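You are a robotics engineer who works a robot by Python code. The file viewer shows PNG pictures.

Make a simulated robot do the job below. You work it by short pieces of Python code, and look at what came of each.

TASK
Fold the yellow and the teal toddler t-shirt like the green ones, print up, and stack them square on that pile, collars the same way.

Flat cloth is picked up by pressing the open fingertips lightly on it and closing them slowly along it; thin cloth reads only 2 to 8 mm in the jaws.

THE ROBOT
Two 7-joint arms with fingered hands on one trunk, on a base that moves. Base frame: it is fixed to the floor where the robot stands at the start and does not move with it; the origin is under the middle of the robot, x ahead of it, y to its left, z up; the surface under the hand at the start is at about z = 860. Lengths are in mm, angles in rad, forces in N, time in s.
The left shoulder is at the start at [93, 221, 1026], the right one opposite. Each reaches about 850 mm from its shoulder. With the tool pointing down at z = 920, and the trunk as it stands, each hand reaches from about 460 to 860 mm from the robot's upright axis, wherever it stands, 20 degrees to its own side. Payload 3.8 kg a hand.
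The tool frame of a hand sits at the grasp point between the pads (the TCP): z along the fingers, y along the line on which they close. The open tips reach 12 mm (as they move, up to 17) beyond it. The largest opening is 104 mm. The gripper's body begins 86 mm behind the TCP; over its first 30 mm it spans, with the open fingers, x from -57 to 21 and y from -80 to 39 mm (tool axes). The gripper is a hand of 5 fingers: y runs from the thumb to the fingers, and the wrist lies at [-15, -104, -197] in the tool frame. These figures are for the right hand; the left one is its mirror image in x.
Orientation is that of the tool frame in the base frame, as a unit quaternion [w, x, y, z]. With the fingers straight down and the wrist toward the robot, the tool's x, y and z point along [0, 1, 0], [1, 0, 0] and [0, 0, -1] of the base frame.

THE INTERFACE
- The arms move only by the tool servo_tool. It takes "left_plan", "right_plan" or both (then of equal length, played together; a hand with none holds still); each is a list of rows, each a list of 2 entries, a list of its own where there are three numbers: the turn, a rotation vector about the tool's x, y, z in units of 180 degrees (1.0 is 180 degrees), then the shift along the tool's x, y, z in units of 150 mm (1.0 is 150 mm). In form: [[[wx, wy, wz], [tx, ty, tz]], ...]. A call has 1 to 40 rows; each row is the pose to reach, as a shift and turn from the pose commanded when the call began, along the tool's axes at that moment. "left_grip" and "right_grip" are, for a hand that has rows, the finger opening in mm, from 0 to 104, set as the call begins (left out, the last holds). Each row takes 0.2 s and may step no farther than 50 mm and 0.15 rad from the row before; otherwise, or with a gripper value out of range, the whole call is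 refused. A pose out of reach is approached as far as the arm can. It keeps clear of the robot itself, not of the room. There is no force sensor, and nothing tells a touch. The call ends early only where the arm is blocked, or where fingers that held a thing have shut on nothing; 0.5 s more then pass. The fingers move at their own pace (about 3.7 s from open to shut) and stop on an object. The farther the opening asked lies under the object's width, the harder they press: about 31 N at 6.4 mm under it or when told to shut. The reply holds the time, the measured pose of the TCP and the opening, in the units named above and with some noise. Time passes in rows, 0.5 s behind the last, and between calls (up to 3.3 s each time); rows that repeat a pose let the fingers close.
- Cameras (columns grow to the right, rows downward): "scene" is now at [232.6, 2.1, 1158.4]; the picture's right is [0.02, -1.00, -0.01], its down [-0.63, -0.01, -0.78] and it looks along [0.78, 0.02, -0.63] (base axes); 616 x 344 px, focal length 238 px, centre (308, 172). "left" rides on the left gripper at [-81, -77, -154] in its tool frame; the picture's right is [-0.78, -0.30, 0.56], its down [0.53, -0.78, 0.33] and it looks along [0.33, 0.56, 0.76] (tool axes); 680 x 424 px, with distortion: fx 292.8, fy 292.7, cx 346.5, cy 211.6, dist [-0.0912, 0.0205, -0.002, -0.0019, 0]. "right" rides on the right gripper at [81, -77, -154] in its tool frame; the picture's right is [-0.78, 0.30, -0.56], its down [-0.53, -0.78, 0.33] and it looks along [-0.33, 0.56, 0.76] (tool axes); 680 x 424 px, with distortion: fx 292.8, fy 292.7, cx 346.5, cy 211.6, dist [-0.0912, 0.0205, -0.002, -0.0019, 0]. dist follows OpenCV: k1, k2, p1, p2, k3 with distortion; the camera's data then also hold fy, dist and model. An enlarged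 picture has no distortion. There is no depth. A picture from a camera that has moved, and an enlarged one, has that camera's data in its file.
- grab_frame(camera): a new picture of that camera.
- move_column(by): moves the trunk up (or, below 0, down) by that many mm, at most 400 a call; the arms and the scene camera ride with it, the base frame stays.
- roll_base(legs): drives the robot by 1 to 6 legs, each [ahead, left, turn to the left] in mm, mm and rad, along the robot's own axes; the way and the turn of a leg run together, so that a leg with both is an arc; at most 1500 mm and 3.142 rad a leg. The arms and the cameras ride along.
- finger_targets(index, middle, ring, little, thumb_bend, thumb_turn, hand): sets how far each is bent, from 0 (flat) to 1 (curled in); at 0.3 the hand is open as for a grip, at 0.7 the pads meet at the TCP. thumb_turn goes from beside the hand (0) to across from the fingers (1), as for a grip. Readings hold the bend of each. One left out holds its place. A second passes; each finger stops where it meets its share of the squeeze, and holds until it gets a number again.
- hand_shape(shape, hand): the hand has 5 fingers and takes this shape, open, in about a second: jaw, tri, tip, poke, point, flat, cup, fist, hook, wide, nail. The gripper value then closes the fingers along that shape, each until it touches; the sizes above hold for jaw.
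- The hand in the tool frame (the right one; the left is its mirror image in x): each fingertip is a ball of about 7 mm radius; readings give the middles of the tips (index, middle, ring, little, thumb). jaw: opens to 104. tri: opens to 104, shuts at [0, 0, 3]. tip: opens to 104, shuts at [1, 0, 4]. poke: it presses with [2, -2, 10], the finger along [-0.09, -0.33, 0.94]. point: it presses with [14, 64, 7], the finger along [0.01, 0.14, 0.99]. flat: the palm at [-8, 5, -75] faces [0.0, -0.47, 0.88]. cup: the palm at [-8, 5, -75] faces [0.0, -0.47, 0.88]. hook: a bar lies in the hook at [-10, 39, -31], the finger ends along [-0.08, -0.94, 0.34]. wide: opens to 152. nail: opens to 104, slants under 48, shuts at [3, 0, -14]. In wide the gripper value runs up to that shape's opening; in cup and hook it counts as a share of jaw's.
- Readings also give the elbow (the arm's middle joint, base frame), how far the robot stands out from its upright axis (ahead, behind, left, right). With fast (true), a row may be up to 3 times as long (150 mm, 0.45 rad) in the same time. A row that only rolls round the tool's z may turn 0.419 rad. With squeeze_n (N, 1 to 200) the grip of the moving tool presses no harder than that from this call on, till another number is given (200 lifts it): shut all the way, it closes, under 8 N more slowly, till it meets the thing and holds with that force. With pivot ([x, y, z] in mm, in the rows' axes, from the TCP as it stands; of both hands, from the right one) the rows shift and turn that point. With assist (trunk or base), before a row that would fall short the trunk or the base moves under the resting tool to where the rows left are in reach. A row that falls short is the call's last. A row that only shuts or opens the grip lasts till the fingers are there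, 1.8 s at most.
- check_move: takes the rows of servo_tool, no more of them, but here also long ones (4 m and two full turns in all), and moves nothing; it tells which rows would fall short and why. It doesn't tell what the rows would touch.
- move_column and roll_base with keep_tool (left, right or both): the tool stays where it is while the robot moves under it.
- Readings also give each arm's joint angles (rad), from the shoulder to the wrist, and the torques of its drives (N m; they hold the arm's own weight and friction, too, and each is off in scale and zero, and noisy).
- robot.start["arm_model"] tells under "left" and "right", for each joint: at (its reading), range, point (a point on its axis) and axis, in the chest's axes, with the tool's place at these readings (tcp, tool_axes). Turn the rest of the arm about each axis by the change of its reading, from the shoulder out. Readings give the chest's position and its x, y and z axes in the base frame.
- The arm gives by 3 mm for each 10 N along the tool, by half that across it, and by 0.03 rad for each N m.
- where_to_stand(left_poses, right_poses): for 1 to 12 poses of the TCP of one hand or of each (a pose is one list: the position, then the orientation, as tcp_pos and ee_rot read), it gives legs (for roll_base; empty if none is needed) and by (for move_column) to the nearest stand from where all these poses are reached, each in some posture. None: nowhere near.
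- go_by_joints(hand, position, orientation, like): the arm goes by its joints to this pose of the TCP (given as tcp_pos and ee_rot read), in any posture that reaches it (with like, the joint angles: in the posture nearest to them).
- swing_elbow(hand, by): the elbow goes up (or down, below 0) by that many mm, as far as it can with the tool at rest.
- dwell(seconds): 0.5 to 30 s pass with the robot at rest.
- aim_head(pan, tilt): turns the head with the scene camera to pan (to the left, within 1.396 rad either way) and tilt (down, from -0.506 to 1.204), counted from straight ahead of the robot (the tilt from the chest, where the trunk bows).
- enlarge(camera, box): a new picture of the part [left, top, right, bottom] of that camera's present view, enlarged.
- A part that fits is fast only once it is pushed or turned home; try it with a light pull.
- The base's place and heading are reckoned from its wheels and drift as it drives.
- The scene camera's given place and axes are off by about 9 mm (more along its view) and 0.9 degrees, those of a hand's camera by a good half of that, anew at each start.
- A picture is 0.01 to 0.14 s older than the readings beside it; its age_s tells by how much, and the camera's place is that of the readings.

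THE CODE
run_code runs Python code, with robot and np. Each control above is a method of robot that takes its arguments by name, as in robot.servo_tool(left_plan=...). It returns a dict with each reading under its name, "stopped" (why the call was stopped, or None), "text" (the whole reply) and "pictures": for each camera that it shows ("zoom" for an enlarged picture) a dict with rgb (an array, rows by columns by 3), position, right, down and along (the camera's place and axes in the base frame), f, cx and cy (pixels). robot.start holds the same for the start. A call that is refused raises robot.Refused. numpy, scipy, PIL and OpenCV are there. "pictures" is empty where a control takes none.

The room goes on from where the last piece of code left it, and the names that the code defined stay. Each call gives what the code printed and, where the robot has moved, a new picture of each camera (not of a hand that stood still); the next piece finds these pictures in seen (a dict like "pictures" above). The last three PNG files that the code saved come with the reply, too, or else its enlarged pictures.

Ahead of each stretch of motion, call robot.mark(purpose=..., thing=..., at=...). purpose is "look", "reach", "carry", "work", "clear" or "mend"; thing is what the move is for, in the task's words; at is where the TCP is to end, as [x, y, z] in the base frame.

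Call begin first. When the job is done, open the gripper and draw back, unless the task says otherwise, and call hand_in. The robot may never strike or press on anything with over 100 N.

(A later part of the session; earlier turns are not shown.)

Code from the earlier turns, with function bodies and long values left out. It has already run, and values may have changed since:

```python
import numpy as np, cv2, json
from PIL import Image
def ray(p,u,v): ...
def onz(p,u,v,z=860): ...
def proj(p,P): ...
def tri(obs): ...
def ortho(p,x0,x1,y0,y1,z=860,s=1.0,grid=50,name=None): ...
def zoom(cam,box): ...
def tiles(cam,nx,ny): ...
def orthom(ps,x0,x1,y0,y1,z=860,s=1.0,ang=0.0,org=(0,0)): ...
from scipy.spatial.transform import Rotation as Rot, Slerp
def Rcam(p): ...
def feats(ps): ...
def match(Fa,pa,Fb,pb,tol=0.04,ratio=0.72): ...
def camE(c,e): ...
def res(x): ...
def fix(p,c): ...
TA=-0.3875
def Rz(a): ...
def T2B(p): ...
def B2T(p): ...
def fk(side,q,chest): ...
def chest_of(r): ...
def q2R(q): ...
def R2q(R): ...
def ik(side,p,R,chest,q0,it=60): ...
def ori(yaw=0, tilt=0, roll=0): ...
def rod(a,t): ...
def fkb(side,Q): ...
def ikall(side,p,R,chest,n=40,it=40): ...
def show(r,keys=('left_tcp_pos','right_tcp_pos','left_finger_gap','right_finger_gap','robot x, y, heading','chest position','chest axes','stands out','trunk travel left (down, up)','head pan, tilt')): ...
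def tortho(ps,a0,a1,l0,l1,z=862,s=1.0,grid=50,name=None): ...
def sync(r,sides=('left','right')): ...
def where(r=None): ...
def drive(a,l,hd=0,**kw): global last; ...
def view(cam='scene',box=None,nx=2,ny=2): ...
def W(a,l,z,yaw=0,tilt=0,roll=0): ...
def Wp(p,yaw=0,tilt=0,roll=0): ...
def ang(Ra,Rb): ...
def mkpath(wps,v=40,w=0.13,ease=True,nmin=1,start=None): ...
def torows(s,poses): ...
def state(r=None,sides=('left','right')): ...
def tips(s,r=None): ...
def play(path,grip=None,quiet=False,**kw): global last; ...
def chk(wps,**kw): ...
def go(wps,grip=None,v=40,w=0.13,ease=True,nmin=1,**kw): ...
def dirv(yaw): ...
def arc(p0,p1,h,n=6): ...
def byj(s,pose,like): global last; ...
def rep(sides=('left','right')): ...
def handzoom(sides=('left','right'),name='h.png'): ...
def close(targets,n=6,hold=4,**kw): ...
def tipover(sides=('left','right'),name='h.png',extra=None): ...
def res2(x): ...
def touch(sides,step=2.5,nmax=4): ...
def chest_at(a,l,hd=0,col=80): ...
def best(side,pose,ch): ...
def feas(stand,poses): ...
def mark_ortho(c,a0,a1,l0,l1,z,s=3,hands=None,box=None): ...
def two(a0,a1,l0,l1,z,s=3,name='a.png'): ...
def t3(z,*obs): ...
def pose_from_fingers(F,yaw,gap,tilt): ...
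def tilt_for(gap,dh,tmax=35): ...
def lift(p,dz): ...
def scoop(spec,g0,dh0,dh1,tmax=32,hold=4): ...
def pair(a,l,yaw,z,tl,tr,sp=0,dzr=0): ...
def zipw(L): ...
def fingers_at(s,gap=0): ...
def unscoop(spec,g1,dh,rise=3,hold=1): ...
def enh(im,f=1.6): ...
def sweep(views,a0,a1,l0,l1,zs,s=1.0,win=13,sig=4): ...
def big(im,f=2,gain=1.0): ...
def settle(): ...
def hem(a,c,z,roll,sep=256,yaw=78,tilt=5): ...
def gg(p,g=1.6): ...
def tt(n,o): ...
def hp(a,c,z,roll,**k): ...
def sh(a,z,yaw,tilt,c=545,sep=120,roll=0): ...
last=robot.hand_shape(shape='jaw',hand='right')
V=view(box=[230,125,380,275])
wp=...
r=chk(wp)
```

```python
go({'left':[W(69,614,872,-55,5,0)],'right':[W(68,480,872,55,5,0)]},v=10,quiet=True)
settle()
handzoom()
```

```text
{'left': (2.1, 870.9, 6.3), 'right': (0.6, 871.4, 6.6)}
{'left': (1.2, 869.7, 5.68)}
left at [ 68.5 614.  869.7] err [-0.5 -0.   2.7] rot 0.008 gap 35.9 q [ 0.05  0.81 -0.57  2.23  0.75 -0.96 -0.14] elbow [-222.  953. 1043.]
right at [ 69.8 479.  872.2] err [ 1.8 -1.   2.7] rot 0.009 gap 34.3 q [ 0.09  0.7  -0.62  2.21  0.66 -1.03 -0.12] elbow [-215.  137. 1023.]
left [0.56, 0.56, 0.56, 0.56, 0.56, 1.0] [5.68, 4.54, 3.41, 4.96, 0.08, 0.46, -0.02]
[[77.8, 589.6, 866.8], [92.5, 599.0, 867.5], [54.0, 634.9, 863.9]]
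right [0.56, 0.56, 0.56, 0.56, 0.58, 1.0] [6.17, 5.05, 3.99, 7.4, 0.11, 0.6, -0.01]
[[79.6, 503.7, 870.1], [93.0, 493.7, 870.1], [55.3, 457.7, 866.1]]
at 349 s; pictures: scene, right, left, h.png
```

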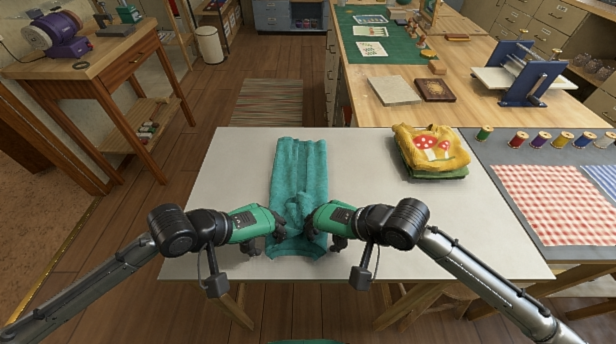

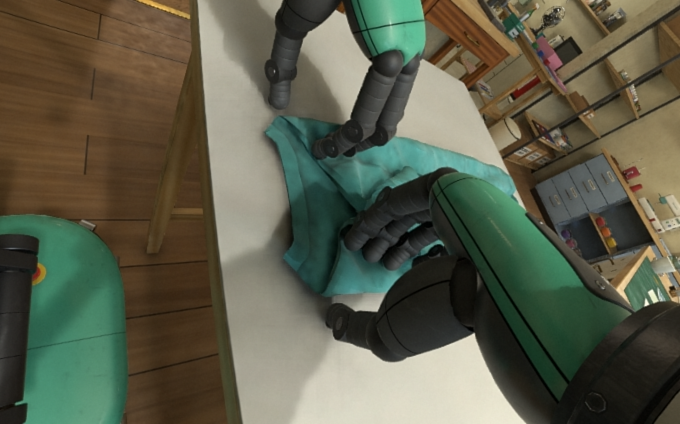

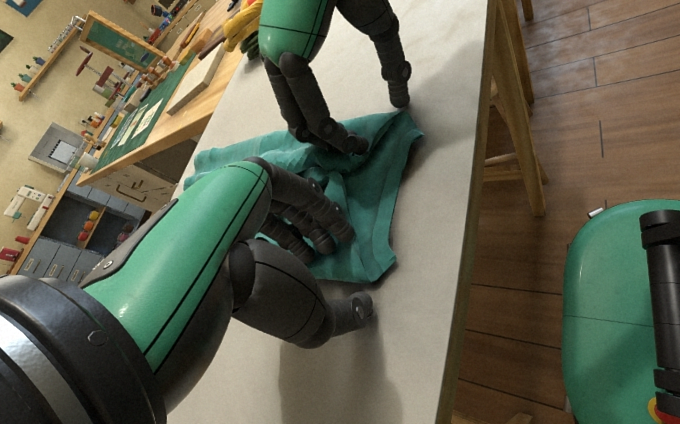

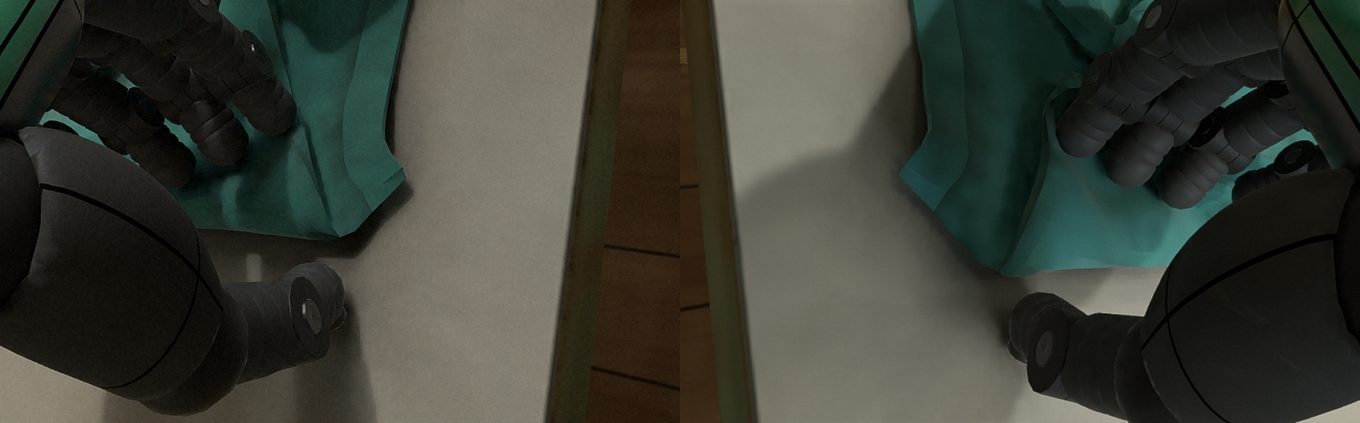

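```python
robot.mark(purpose='work',thing='teal t-shirt, fold in half',at=list(T2B([398,592,895])))
close({'left':W(77,602.5,868.5,-55,5,0),'right':W(76,491.5,870.5,55,5,0)},n=7,hold=4)
go({'left':[W(80,603,898,-55,4,0)],'right':[W(79,490,898,55,4,0)]},v=12)
handzoom()
```

```text
left at [ 76.3 602.4 870.4] err [-0.7 -0.1  1.9] rot 0.006 gap 0.0 q [ 0.09  0.76 -0.6   2.2   0.73 -0.99 -0.14] elbow [-213.  942. 1035.]
right at [ 77.3 491.2 871.7] err [ 1.3 -0.3  1.2] rot 0.009 gap 0.0 q [ 0.12  0.65 -0.65  2.18  0.64 -1.05 -0.12] elbow [-206.  148. 1016.]
left at [ 79.7 603.2 898.8] err [-0.3  0.2  0.8] rot 0.008 gap 0.0 q [ 0.14  0.76 -0.58  2.25  0.76 -1.08 -0.1 ] elbow [-202.  943. 1038.]
right at [ 80.3 489.1 898.1] err [ 1.3 -0.9  0.1] rot 0.007 gap 0.0 q [ 0.17  0.65 -0.63  2.22  0.68 -1.13 -0.09] elbow [-195.  147. 1019.]
at 354 s; pictures: scene, right, left, h.png
```

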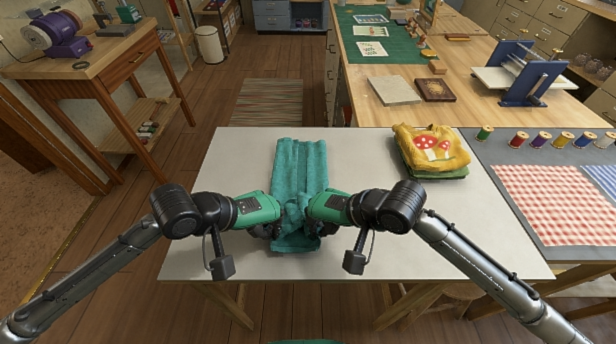

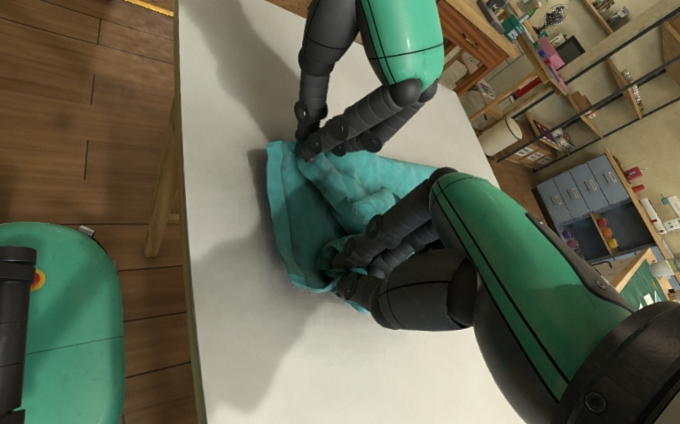

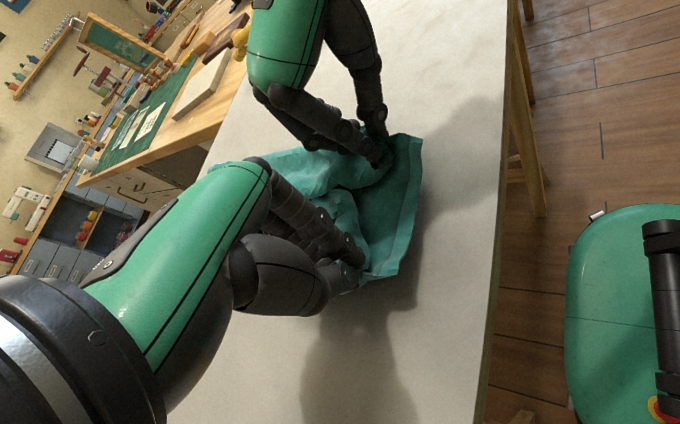

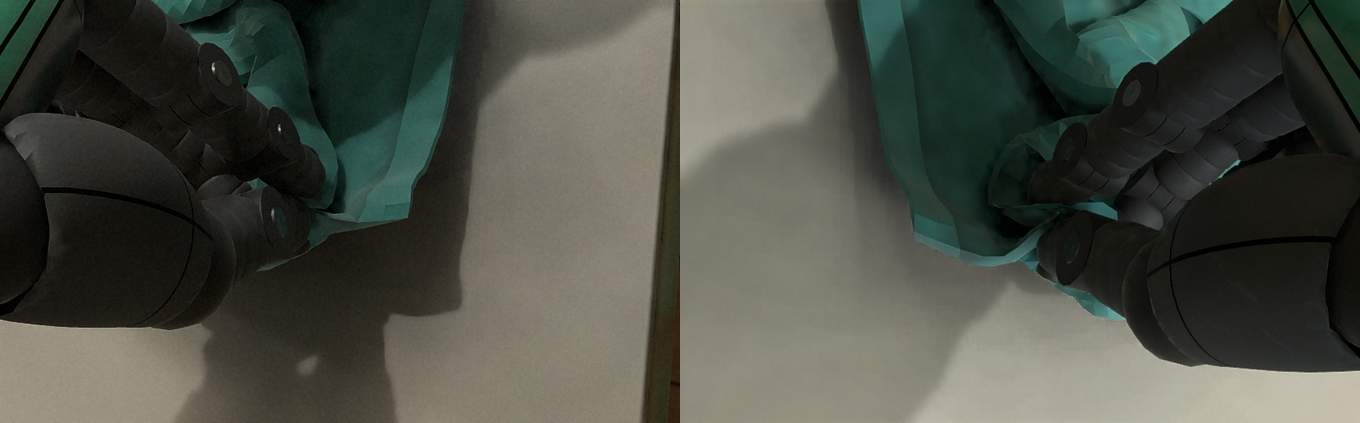

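```python
def WP(a,l,z,yaw,tilt,pitch):
    # pitch>0: the fingers point back toward the robot
    return (T2B([a,l,z]),Rz(TA)@Rot.from_rotvec([0,np.radians(pitch),0]).as_matrix()@ori(yaw,tilt,0))
print(np.round(Rot.from_rotvec([0,np.radians(15),0]).as_matrix()@[0,0,-1],2))
def shp(a,c,z,pitch,sep=114,yaw=55,tilt=4): return WP(a,c+sep/2,z,-yaw,tilt,pitch),WP(a,c-sep/2,z,yaw,tilt,-0+pitch)
for st in [(-272,532,0,60),(-272,532,0,85),(-272,532,0,110)]:
    P=[]
    for x in [shp(230,540,1012,8),shp(385,534,897,0),shp(385,534,897,8),shp(385,534,897,15),shp(385,534,897,22)]: P+=[('left',x[0]),('right',x[1])]
    feas(st,P)
wp=zipw([shp(106,545,950,2),shp(160,543,994,5),shp(230,540,1010,8)]); r=chk(wp)
```

```text
[-0.26  0.   -0.97]
(-272, 532, 0, 60)  0.67  0.68  0.96  0.95  0.87  0.82  0.76  0.75  0.54  0.53
(-272, 532, 0, 85)  0.68  0.55  0.93  0.92  0.82  0.82  0.71  0.70   --    -- 
(-272, 532, 0, 110)  0.70  0.71  0.88  0.87  0.72  0.77  0.59  0.58   --    -- 
7 rows: every row is in reach
left fingertips at the last pose, as now bent (base frame): [[749.0, 256.0, 1008.0], [768.0, 262.0, 1006.0], [782.0, 268.0, 1009.0], [797.0, 269.0, 1019.0], [755.0, 267.0, 1009.0]]
right fingertips at the last pose, as now bent (base frame): [[715.0, 165.0, 1007.0], [722.0, 146.0, 1005.0], [727.0, 132.0, 1008.0], [738.0, 119.0, 1018.0], [708.0, 152.0, 1008.0]]
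at 354 s; pictures: scene
```

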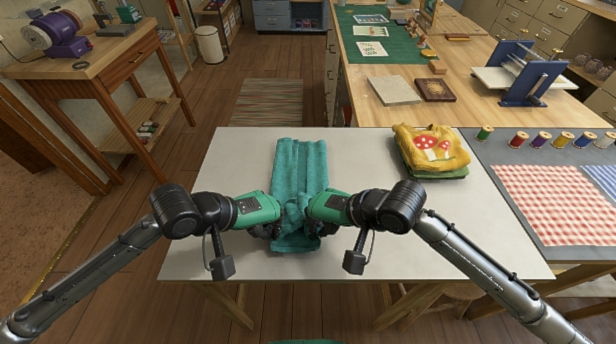

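```python
go(wp,v=24,w=0.1)
last=robot.move_column(by=-130,keep_tool='both'); sync(last); print(last['stopped']); state()
V=view(box=[220,50,400,260]); tortho(V,0,480,400,700,z=868,s=2,name='t.png')
```

```text
left at [ 229.4  597.  1012.2] err [-0.6 -0.   2.2] rot 0.006 gap 0.0 q [ 0.78  0.47 -0.58  1.7   1.08 -1.45 -0.2 ] elbow [ -50.  871. 1075.]
right at [ 230.5  483.3 1011.6] err [0.5 0.3 1.6] rot 0.004 gap 0.0 q [ 0.78  0.4  -0.57  1.68  1.03 -1.47 -0.2 ] elbow [ -47.  210. 1069.]
None
left at [ 229.1  596.8 1012.9] err [0. 0. 0.] rot 0.0 gap 0.0 q [ 1.12  0.43 -0.48  1.84  1.18 -1.75  0.  ] elbow [ 23. 862. 981.]
right at [ 230.9  483.  1012.2] err [0. 0. 0.] rot 0.0 gap 0.0 q [ 1.11  0.35 -0.47  1.82  1.12 -1.78 -0.  ] elbow [ 26. 222. 975.]
at 361 s; pictures: scene, right, left, t.png
```

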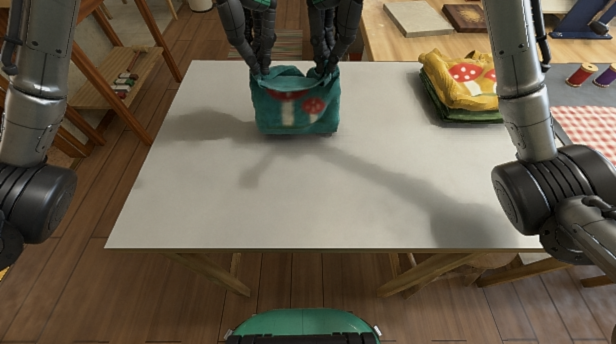

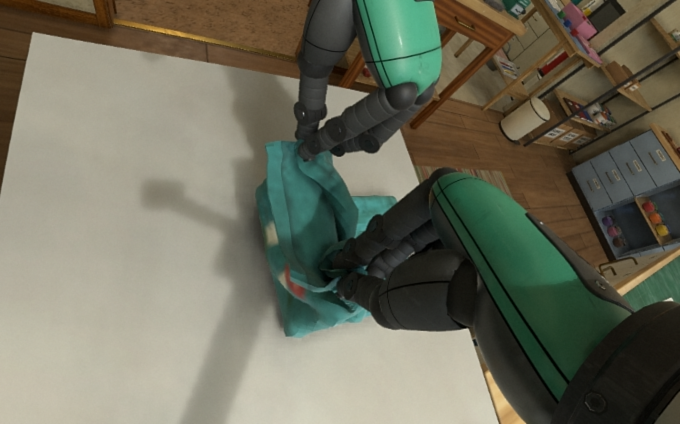

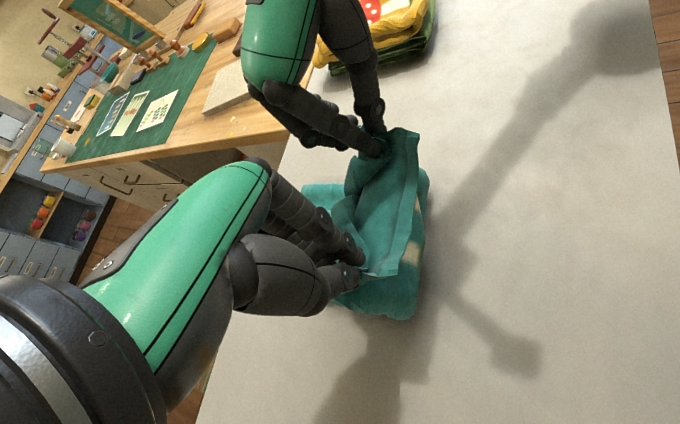

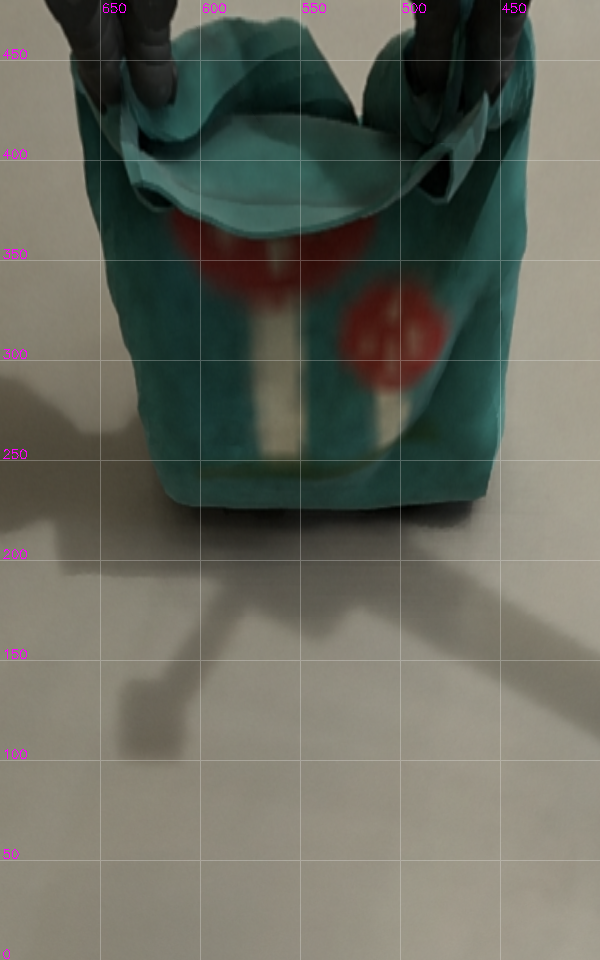

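```python
wp=zipw([shp(298,538,996,12),shp(352,535,953,16),shp(380,534,905,19)]); r=chk(wp)
if 'every row' in r['text']: go(wp,v=22,w=0.1)
rep()
V=view(box=[220,40,400,160]); tortho(V,180,500,420,660,z=880,s=3,name='t.png')
```

```text
7 rows: every row is in reach
left fingertips at the last pose, as now bent (base frame): [[885.0, 193.0, 900.0], [904.0, 200.0, 896.0], [918.0, 205.0, 896.0], [935.0, 206.0, 903.0], [892.0, 205.0, 901.0]]
right fingertips at the last pose, as now bent (base frame): [[849.0, 103.0, 900.0], [856.0, 85.0, 896.0], [862.0, 71.0, 896.0], [874.0, 57.0, 903.0], [843.0, 90.0, 901.0]]
left at [379.3 591.  903.4] err [-0.7  0.  -1.6] rot 0.006 gap 0.0 q [ 1.42  0.11 -0.6   0.68  1.13 -1.52 -0.54] elbow [  73.  769. 1047.]
right at [379.1 476.7 903.5] err [-0.9 -0.3 -1.5] rot 0.005 gap 0.0 q [ 1.43  0.1  -0.62  0.67  1.14 -1.52 -0.53] elbow [  73.  297. 1050.]
left [0.68, 0.71, 0.72, 0.72, 0.7, 1.0] [18.71, -0.07, 3.6, 5.12, 0.48, 0.46, -0.04]
[[375.0, 583.5, 900.2], [389.1, 597.1, 895.9], [376.6, 597.0, 901.2]]
right [0.66, 0.71, 0.72, 0.72, 0.7, 1.0] [17.02, 2.09, 5.01, 8.45, 0.59, 0.5, 0.04]
[[375.5, 486.0, 900.1], [389.9, 472.2, 895.4], [374.8, 471.6, 901.4]]
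at 369 s; pictures: scene, right, left, t.png
```

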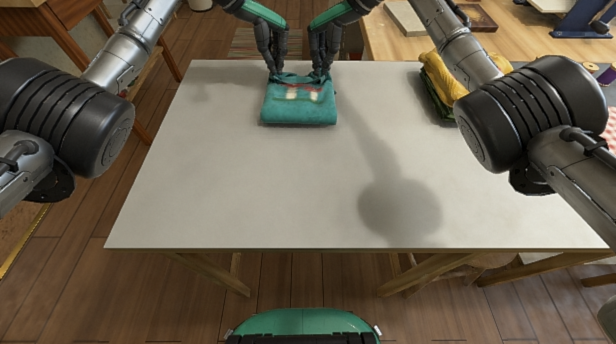

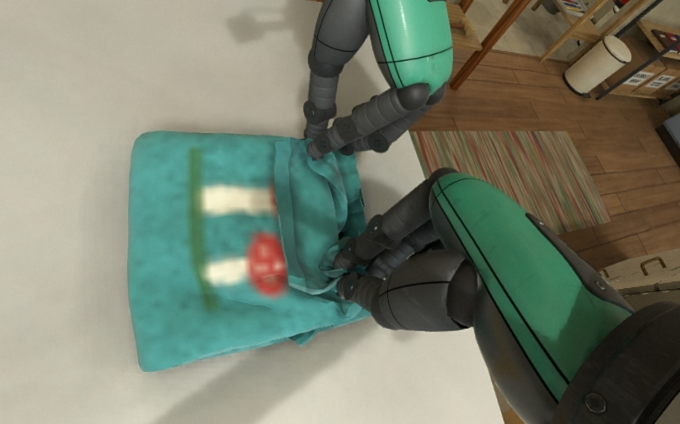

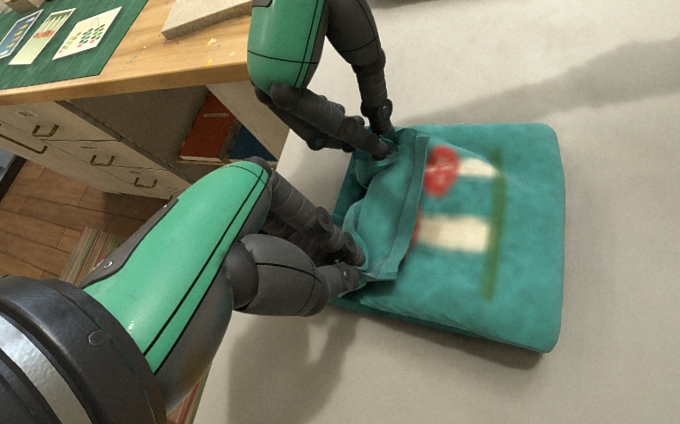

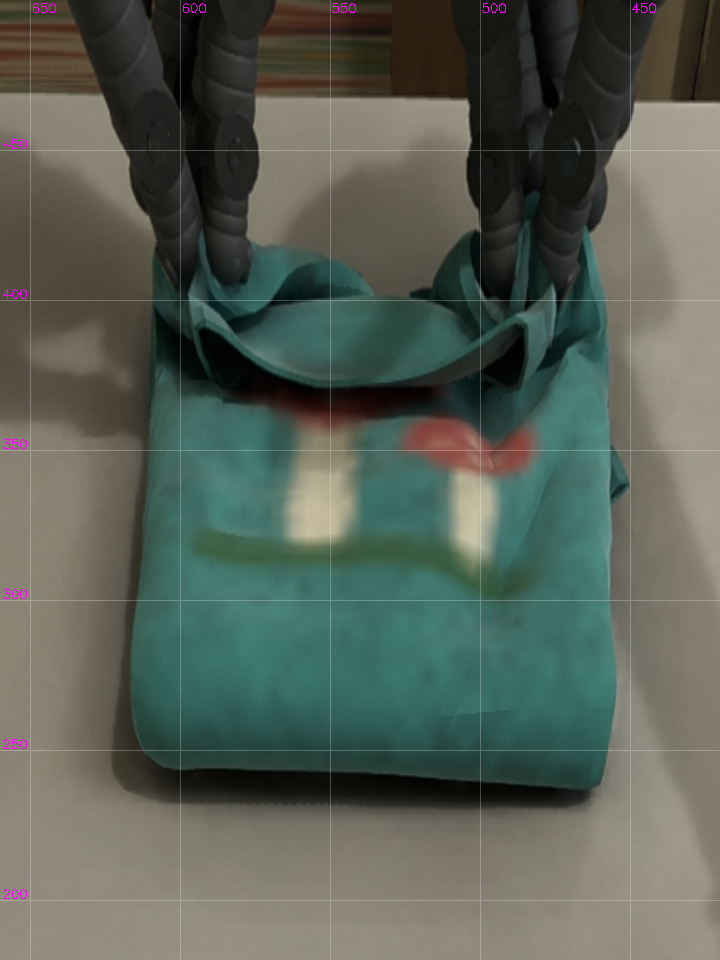

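```python
im=np.hstack([mark_ortho('left',220,470,430,650,872,s=3,box=[300,100,600,380]),mark_ortho('right',220,470,430,650,872,s=3,box=[100,100,420,390])])
Image.fromarray(np.clip(im*1.5,0,255).astype(np.uint8)).save('a.png')
a=zoom('left',[320,110,500,330]); b=zoom('right',[220,120,400,360])
Image.fromarray(np.clip(a['rgb']*1.9,0,255).astype(np.uint8)).save('l.png'); Image.fromarray(np.clip(b['rgb']*1.6,0,255).astype(np.uint8)).save('r.png')
```

```text
at 369 s; pictures: a.png, l.png, r.png
```

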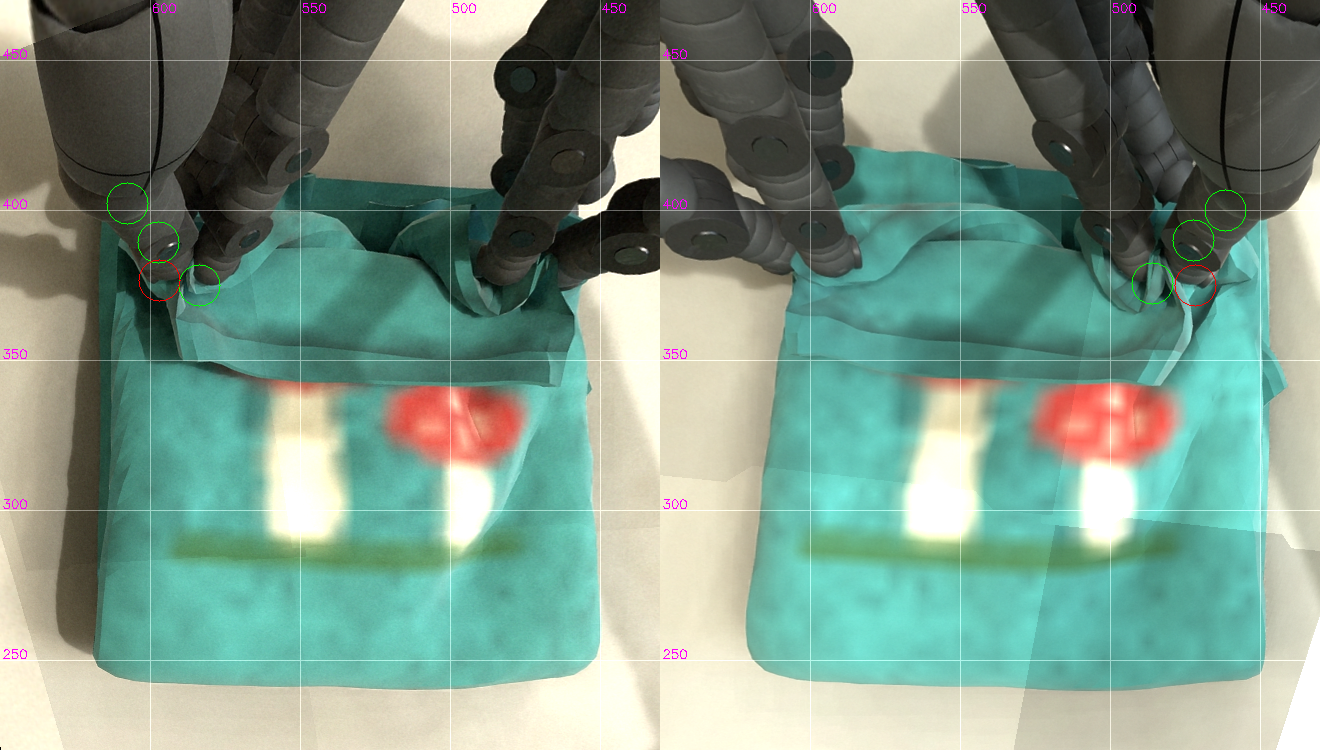

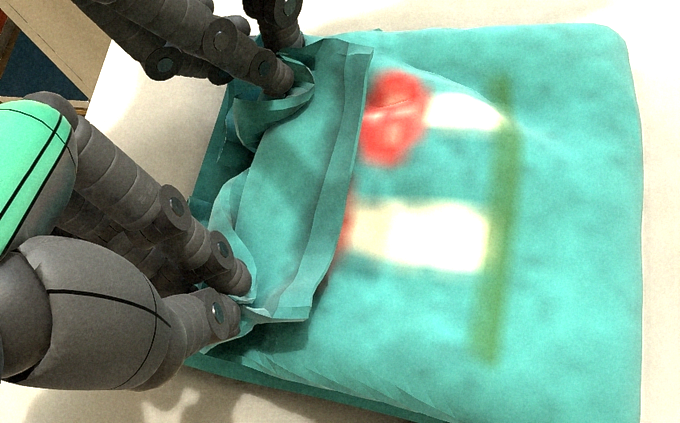

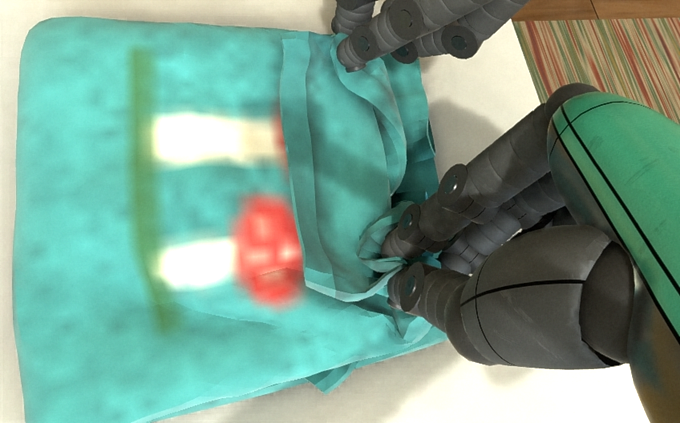

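```python
robot.mark(purpose='clear',thing='teal t-shirt',at=list(T2B([378,600,912])))
wp=zipw([shp(376,534,902,19,sep=118),shp(376,534,906,19,sep=128)]); 
go(wp,grip=26,v=3,ease=False,nmin=6)
rep()
a=zoom('left',[300,110,500,330]); b=zoom('right',[220,120,420,360])
Image.fromarray(np.clip(a['rgb']*1.9,0,255).astype(np.uint8)).save('l.png'); Image.fromarray(np.clip(b['rgb']*1.6,0,255).astype(np.uint8)).save('r.png')
V=view(box=[220,40,400,160]); tortho(V,180,500,420,660,z=880,s=3,name='t.png')
```

```text
left at [375.6 598.1 904.2] err [-0.4  0.1 -1.8] rot 0.005 gap 29.1 q [ 1.39  0.14 -0.59  0.74  1.13 -1.54 -0.52] elbow [  70.  777. 1041.]
right at [375.3 469.1 903.8] err [-0.7 -0.9 -2.2] rot 0.005 gap 28.6 q [ 1.4   0.13 -0.61  0.73  1.14 -1.53 -0.51] elbow [  71.  288. 1043.]
left [0.6, 0.6, 0.6, 0.6, 0.59, 1.0] [18.2, -0.21, 3.53, 5.69, 0.6, 0.42, -0.03]
[[381.2, 577.6, 900.2], [393.9, 587.8, 895.0], [363.1, 615.2, 903.2]]
right [0.6, 0.6, 0.6, 0.6, 0.59, 1.0] [17.31, 1.67, 4.89, 8.41, 0.74, 0.42, 0.0]
[[380.8, 488.8, 899.2], [393.8, 479.9, 894.0], [362.8, 451.9, 904.0]]
at 372 s; pictures: scene, right, left, l.png, r.png, t.png
```

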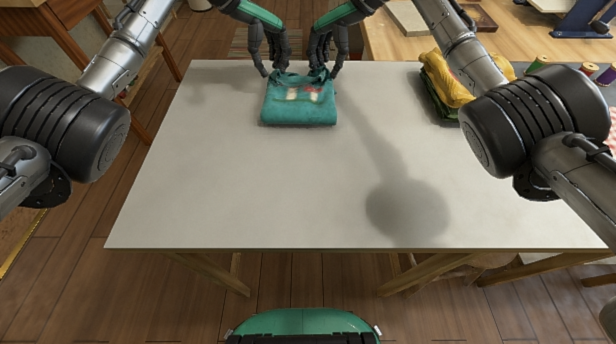

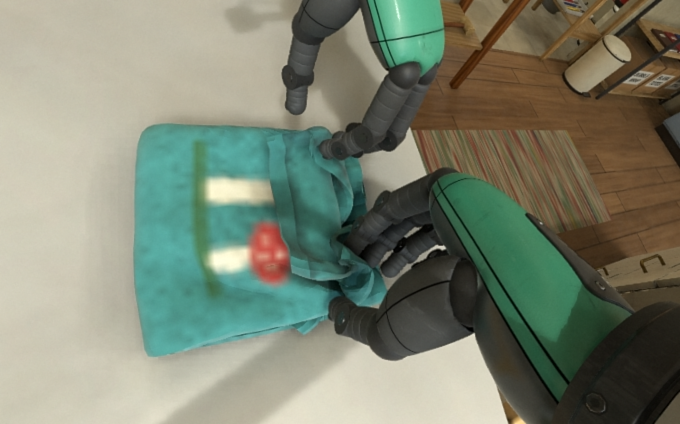

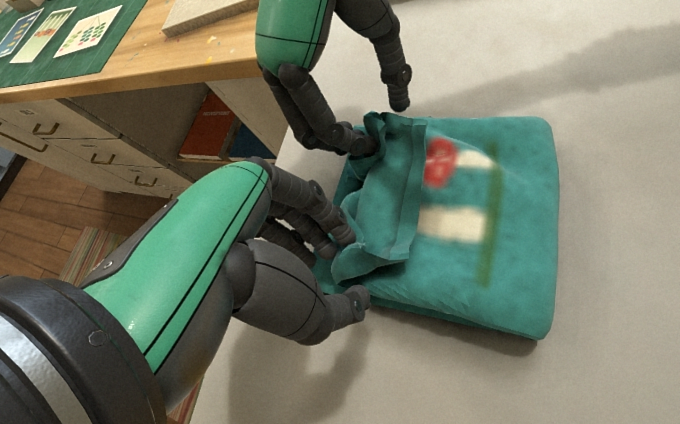

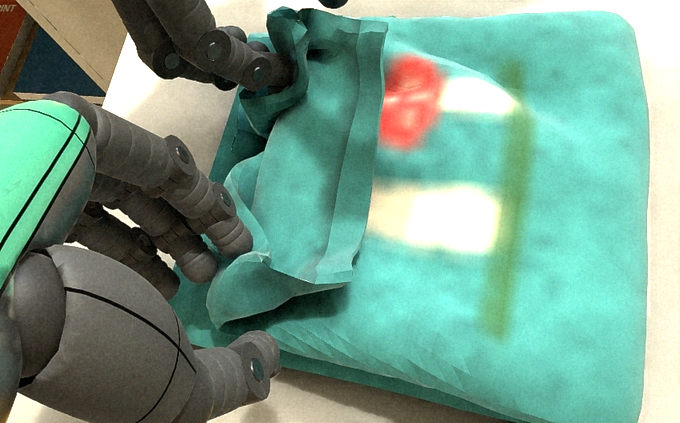

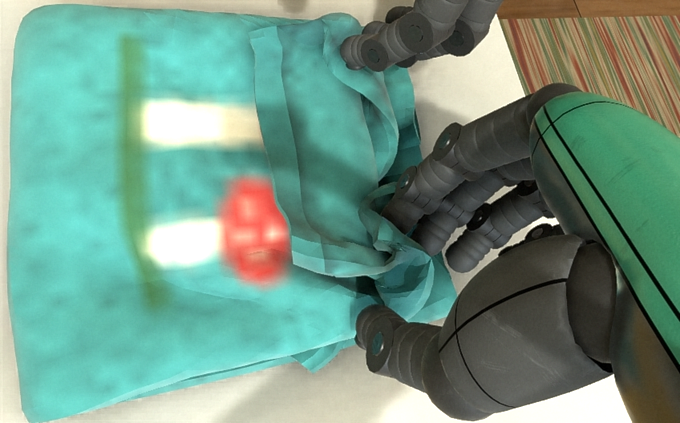

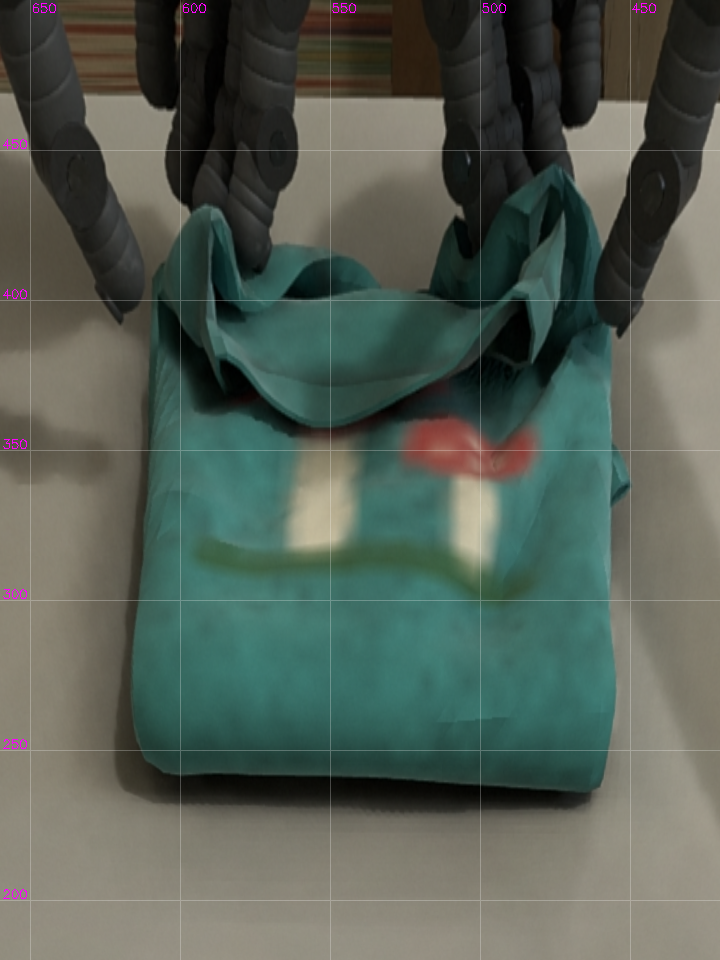

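```python
zl=fix(zoom('left',[330,110,560,330]),'left'); zr=fix(zoom('right',[140,120,390,350]),'right')
def gg(p,g=1.6): 
    im=np.clip(p['rgb'].astype(float)*g,0,255).astype(np.uint8).copy()
    for x in range(0,im.shape[1],100): cv2.putText(im,str(x),(x,10),0,0.4,(255,0,255),1); cv2.line(im,(x,0),(x,6),(255,0,255),1)
    for y in range(0,im.shape[0],100): cv2.putText(im,str(y),(0,y+10),0,0.4,(255,0,255),1); cv2.line(im,(0,y),(6,y),(255,0,255),1)
    return im
Image.fromarray(gg(zl,1.9)).save('l.png'); Image.fromarray(gg(zr,1.6)).save('r.png')
zs=fix(zoom('scene',[250,60,350,130]),'scene'); Image.fromarray(gg(zs,1.8)).save('s.png')
```

```text
at 372 s; pictures: l.png, r.png, s.png
```

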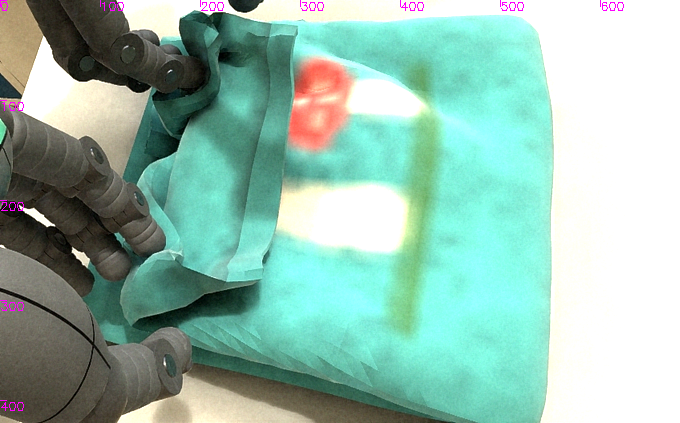

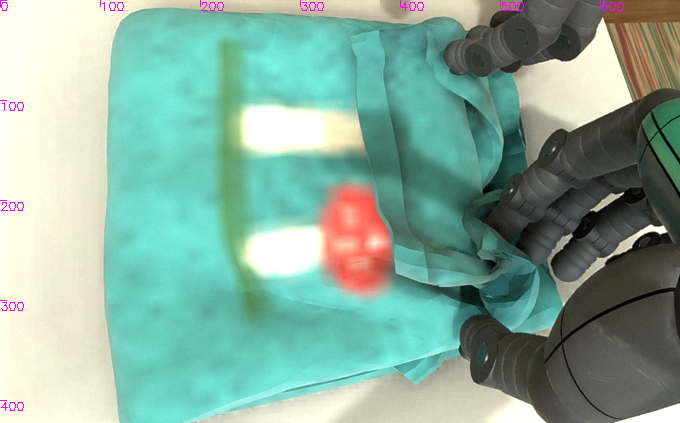

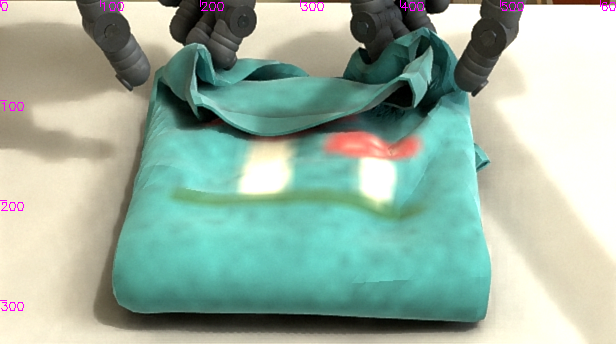

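```python
tt('big stem base',[(zl,408,218),(zr,240,127)]); tt(' +scene',[(zl,408,218),(zr,240,127),(zs,263,192)])
tt('small stem base',[(zl,425,105),(zr,243,250)]); tt(' +scene',[(zl,425,105),(zr,243,250),(zs,378,203)])
tt('small cap',[(zl,318,100),(zr,355,240)]); tt(' +scene',[(zl,318,100),(zr,355,240),(zs,372,145)])
tt('grass left',[(zl,403,335),(zr,230,40)]); tt(' +scene',[(zl,403,335),(zr,230,40),(zs,172,193)])
tt('collar tip L',[(zl,262,278),(zr,353,34)]); tt(' +scene',[(zl,262,278),(zr,353,34),(zs,200,105)])
tt('collar tip R',[(zl,297,27),(zr,396,272)]); tt(' +scene',[(zl,297,27),(zr,396,272),(zs,403,82)])
tt('flap mid',[(zl,282,190),(zs,270,134)]); tt('flap mid',[(zr,362,130),(zs,270,134)])
tt('corner R',[(zl,190,14),(zs,425,30)]); tt('corner L',[(zl,180,250),(zs,195,43)])
```

```text
big stem base [290. 552. 886.] [0.3, 0.3]
 +scene [292. 552. 896.] [3.8, 4.3, 3.7]
small stem base [286. 503. 883.] [0.1, 0.1]
 +scene [288. 504. 893.] [4.5, 3.4, 3.6]
small cap [327. 500. 879.] [0.1, 0.1]
 +scene [328. 503. 892.] [4.4, 5.8, 4.9]
grass left [289. 594. 885.] [0.7, 0.7]
 +scene [291. 591. 896.] [4.5, 4.4, 3.8]
collar tip L [338. 585. 898.] [1.4, 1.4]
 +scene [338. 582. 906.] [4.8, 2.7, 3.9]
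collar tip R [337. 480. 902.] [0.3, 0.3]
 +scene [337. 486. 916.] [3.9, 8.4, 7.1]
flap mid [334. 550. 898.] [0.3, 0.3]
flap mid [337. 546. 893.] [4.5, 4.5]
corner R [381. 482. 916.] [2.7, 2.7]
corner L [361. 584. 924.] [1.7, 1.7]
at 372 s; pictures: none, as the robot has not moved
```

```python
robot.mark(purpose='work',thing='teal t-shirt, smooth the collar flat',at=list(T2B([372,520,814])))
wp={'left':[WP(380,602,948,-55,4,12),W(300,670,965,-52,4,0),W(235,700,960,-50,4,0)],'right':[WP(380,466,948,55,4,12),WP(320,475,955,70,14,8),WP(262,505,935,84,26,5)]}
r=chk(wp)
if 'every row' in r['text']:
    go(wp,v=30,w=0.12)
    last=robot.hand_shape(shape='flat',hand='right')
    wp={'right':[WP(256,520,868,85,30,5),WP(258,520,837,85,30,5)]}
    sw={'right':[WP(300,520,834,85,30,5),WP(345,520,828,84,30,5),WP(372,520,822,82,30,2)]}
    r=chk({'right':wp['right']+sw['right']+[WP(372,520,813,82,30,0)]})
```

```text
9 rows: every row is in reach
left fingertips at the last pose, as now bent (base frame): [[800.0, 332.0, 957.0], [816.0, 338.0, 956.0], [833.0, 343.0, 959.0], [847.0, 346.0, 972.0], [793.0, 374.0, 954.0]]
right fingertips at the last pose, as now bent (base frame): [[754.0, 184.0, 939.0], [770.0, 176.0, 938.0], [783.0, 167.0, 939.0], [796.0, 157.0, 950.0], [740.0, 148.0, 922.0]]
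left at [235.  699.8 959.4] err [-0.  -0.2 -0.6] rot 0.004 gap 29.1 q [ 0.82  0.73 -0.3   2.    1.22 -1.55 -0.17] elbow [-54. 940. 955.]
right at [260.6 504.4 933.6] err [-1.4 -0.6 -1.4] rot 0.004 gap 28.3 q [ 0.88  0.34 -0.37  1.56  1.5  -1.46 -0.8 ] elbow [-12. 223. 923.]
8 rows: every row is in reach
right fingertips at the last pose, as now bent (base frame): [[883.0, 202.0, 877.0], [907.0, 200.0, 876.0], [920.0, 180.0, 871.0], [927.0, 148.0, 872.0], [829.0, 179.0, 877.0]]
at 375 s; pictures: scene, right, left
```

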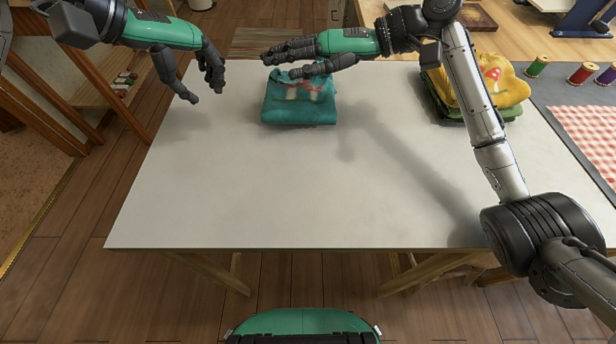

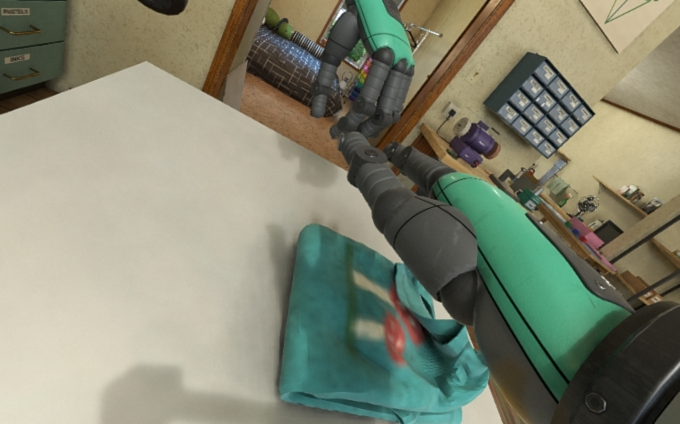

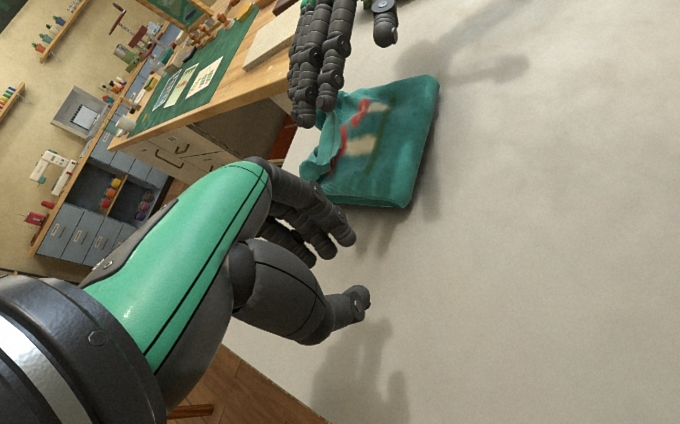

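```python
last=robot.swing_elbow(hand='right',by=110); print(last['stopped']); state(sides=['right'])
r=chk({'right':wp['right']+sw['right']+[WP(372,520,813,82,30,0)]})
if 'every row' in r['text'] and last['right_elbow'][2]>990:
    go(wp,v=22); rep()
    a=zoom('left',[270,20,470,220]); Image.fromarray(np.clip(a['rgb']*1.6,0,255).astype(np.uint8)).save('l.png')
```

```text
None
right at [261.4 504.1 933.4] err [-0.6 -0.9 -1.6] rot 0.005 gap 0.0 q [ 1.32  0.75 -1.13  1.56  2.12 -0.98 -0.92] elbow [   4.  131. 1033.]
8 rows: every row is in reach
right fingertips at the last pose, as now bent (base frame): [[883.0, 202.0, 877.0], [908.0, 201.0, 875.0], [922.0, 181.0, 880.0], [929.0, 149.0, 880.0], [835.0, 179.0, 880.0]]
right at [256.9 519.7 835.3] err [-1.1 -0.3 -1.7] rot 0.003 gap 0.0 q [ 1.1   0.67 -1.12  1.44  2.16 -0.91 -1.19] elbow [ -8. 150. 982.]
left [0.6, 0.6, 0.6, 0.6, 0.59, 1.0] [12.28, 4.34, 5.84, 2.98, 0.18, 0.81, -0.03]
[[242.7, 680.5, 957.7], [256.3, 691.4, 956.0], [222.2, 715.9, 954.0]]
right [0.01, 0.01, 0.0, 0.0, 0.32, 0.0] [13.91, 3.45, 10.66, 5.65, 0.99, 0.52, 0.12]
[[257.9, 590.8, 901.6], [280.9, 599.6, 897.7], [224.4, 549.0, 907.5]]
at 379 s; pictures: scene, right, l.png
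```

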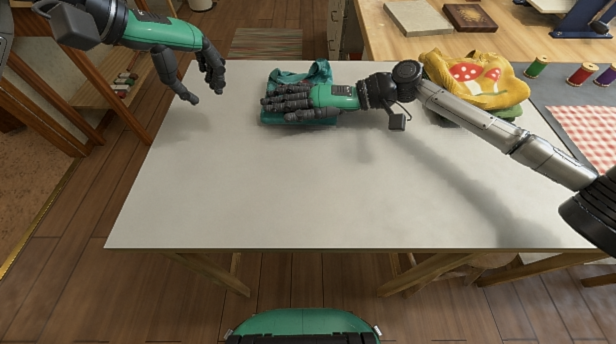

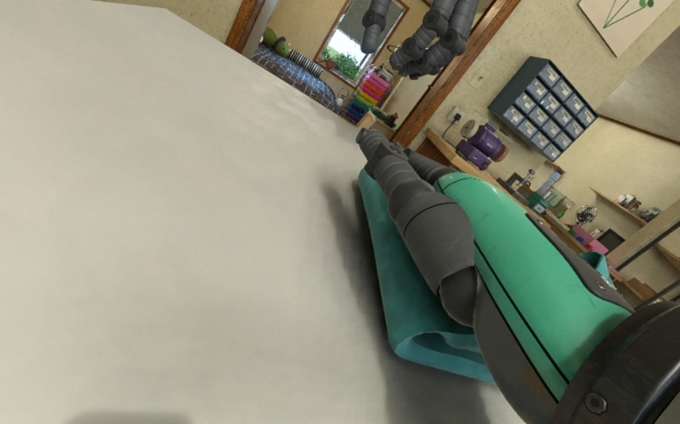

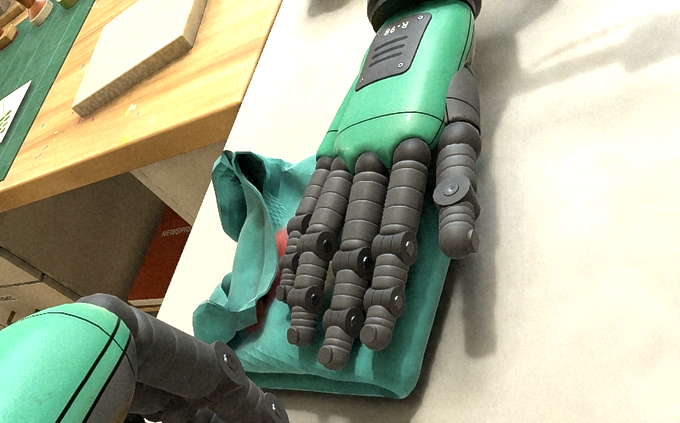

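```python
go(sw,v=12,w=0.06); rep()
a=zoom('left',[250,20,470,240]); Image.fromarray(np.clip(a['rgb']*1.6,0,255).astype(np.uint8)).save('l.png')
V=view(box=[220,40,400,160]); tortho(V,180,500,420,660,z=880,s=3,name='t.png')
```

```text
right at [370.1 518.9 820.3] err [-1.9 -1.1 -1.7] rot 0.008 gap 0.0 q [ 1.26  0.29 -1.03  0.7   2.16 -1.11 -1.47] elbow [ 48. 251. 997.]
left [0.6, 0.6, 0.6, 0.6, 0.59, 1.0] [11.78, 4.0, 5.91, 3.09, 0.18, 0.8, 0.01]
[[242.5, 680.4, 957.9], [256.1, 691.3, 956.3], [222.0, 715.8, 954.2]]
right [0.0, 0.02, 0.0, 0.0, 0.32, 0.0] [16.45, 1.53, 7.08, 5.72, 1.22, 0.19, 0.0]
[[371.3, 590.6, 886.0], [394.4, 598.1, 881.0], [335.5, 550.7, 890.4]]
at 383 s; pictures: scene, right, l.png, t.png
```

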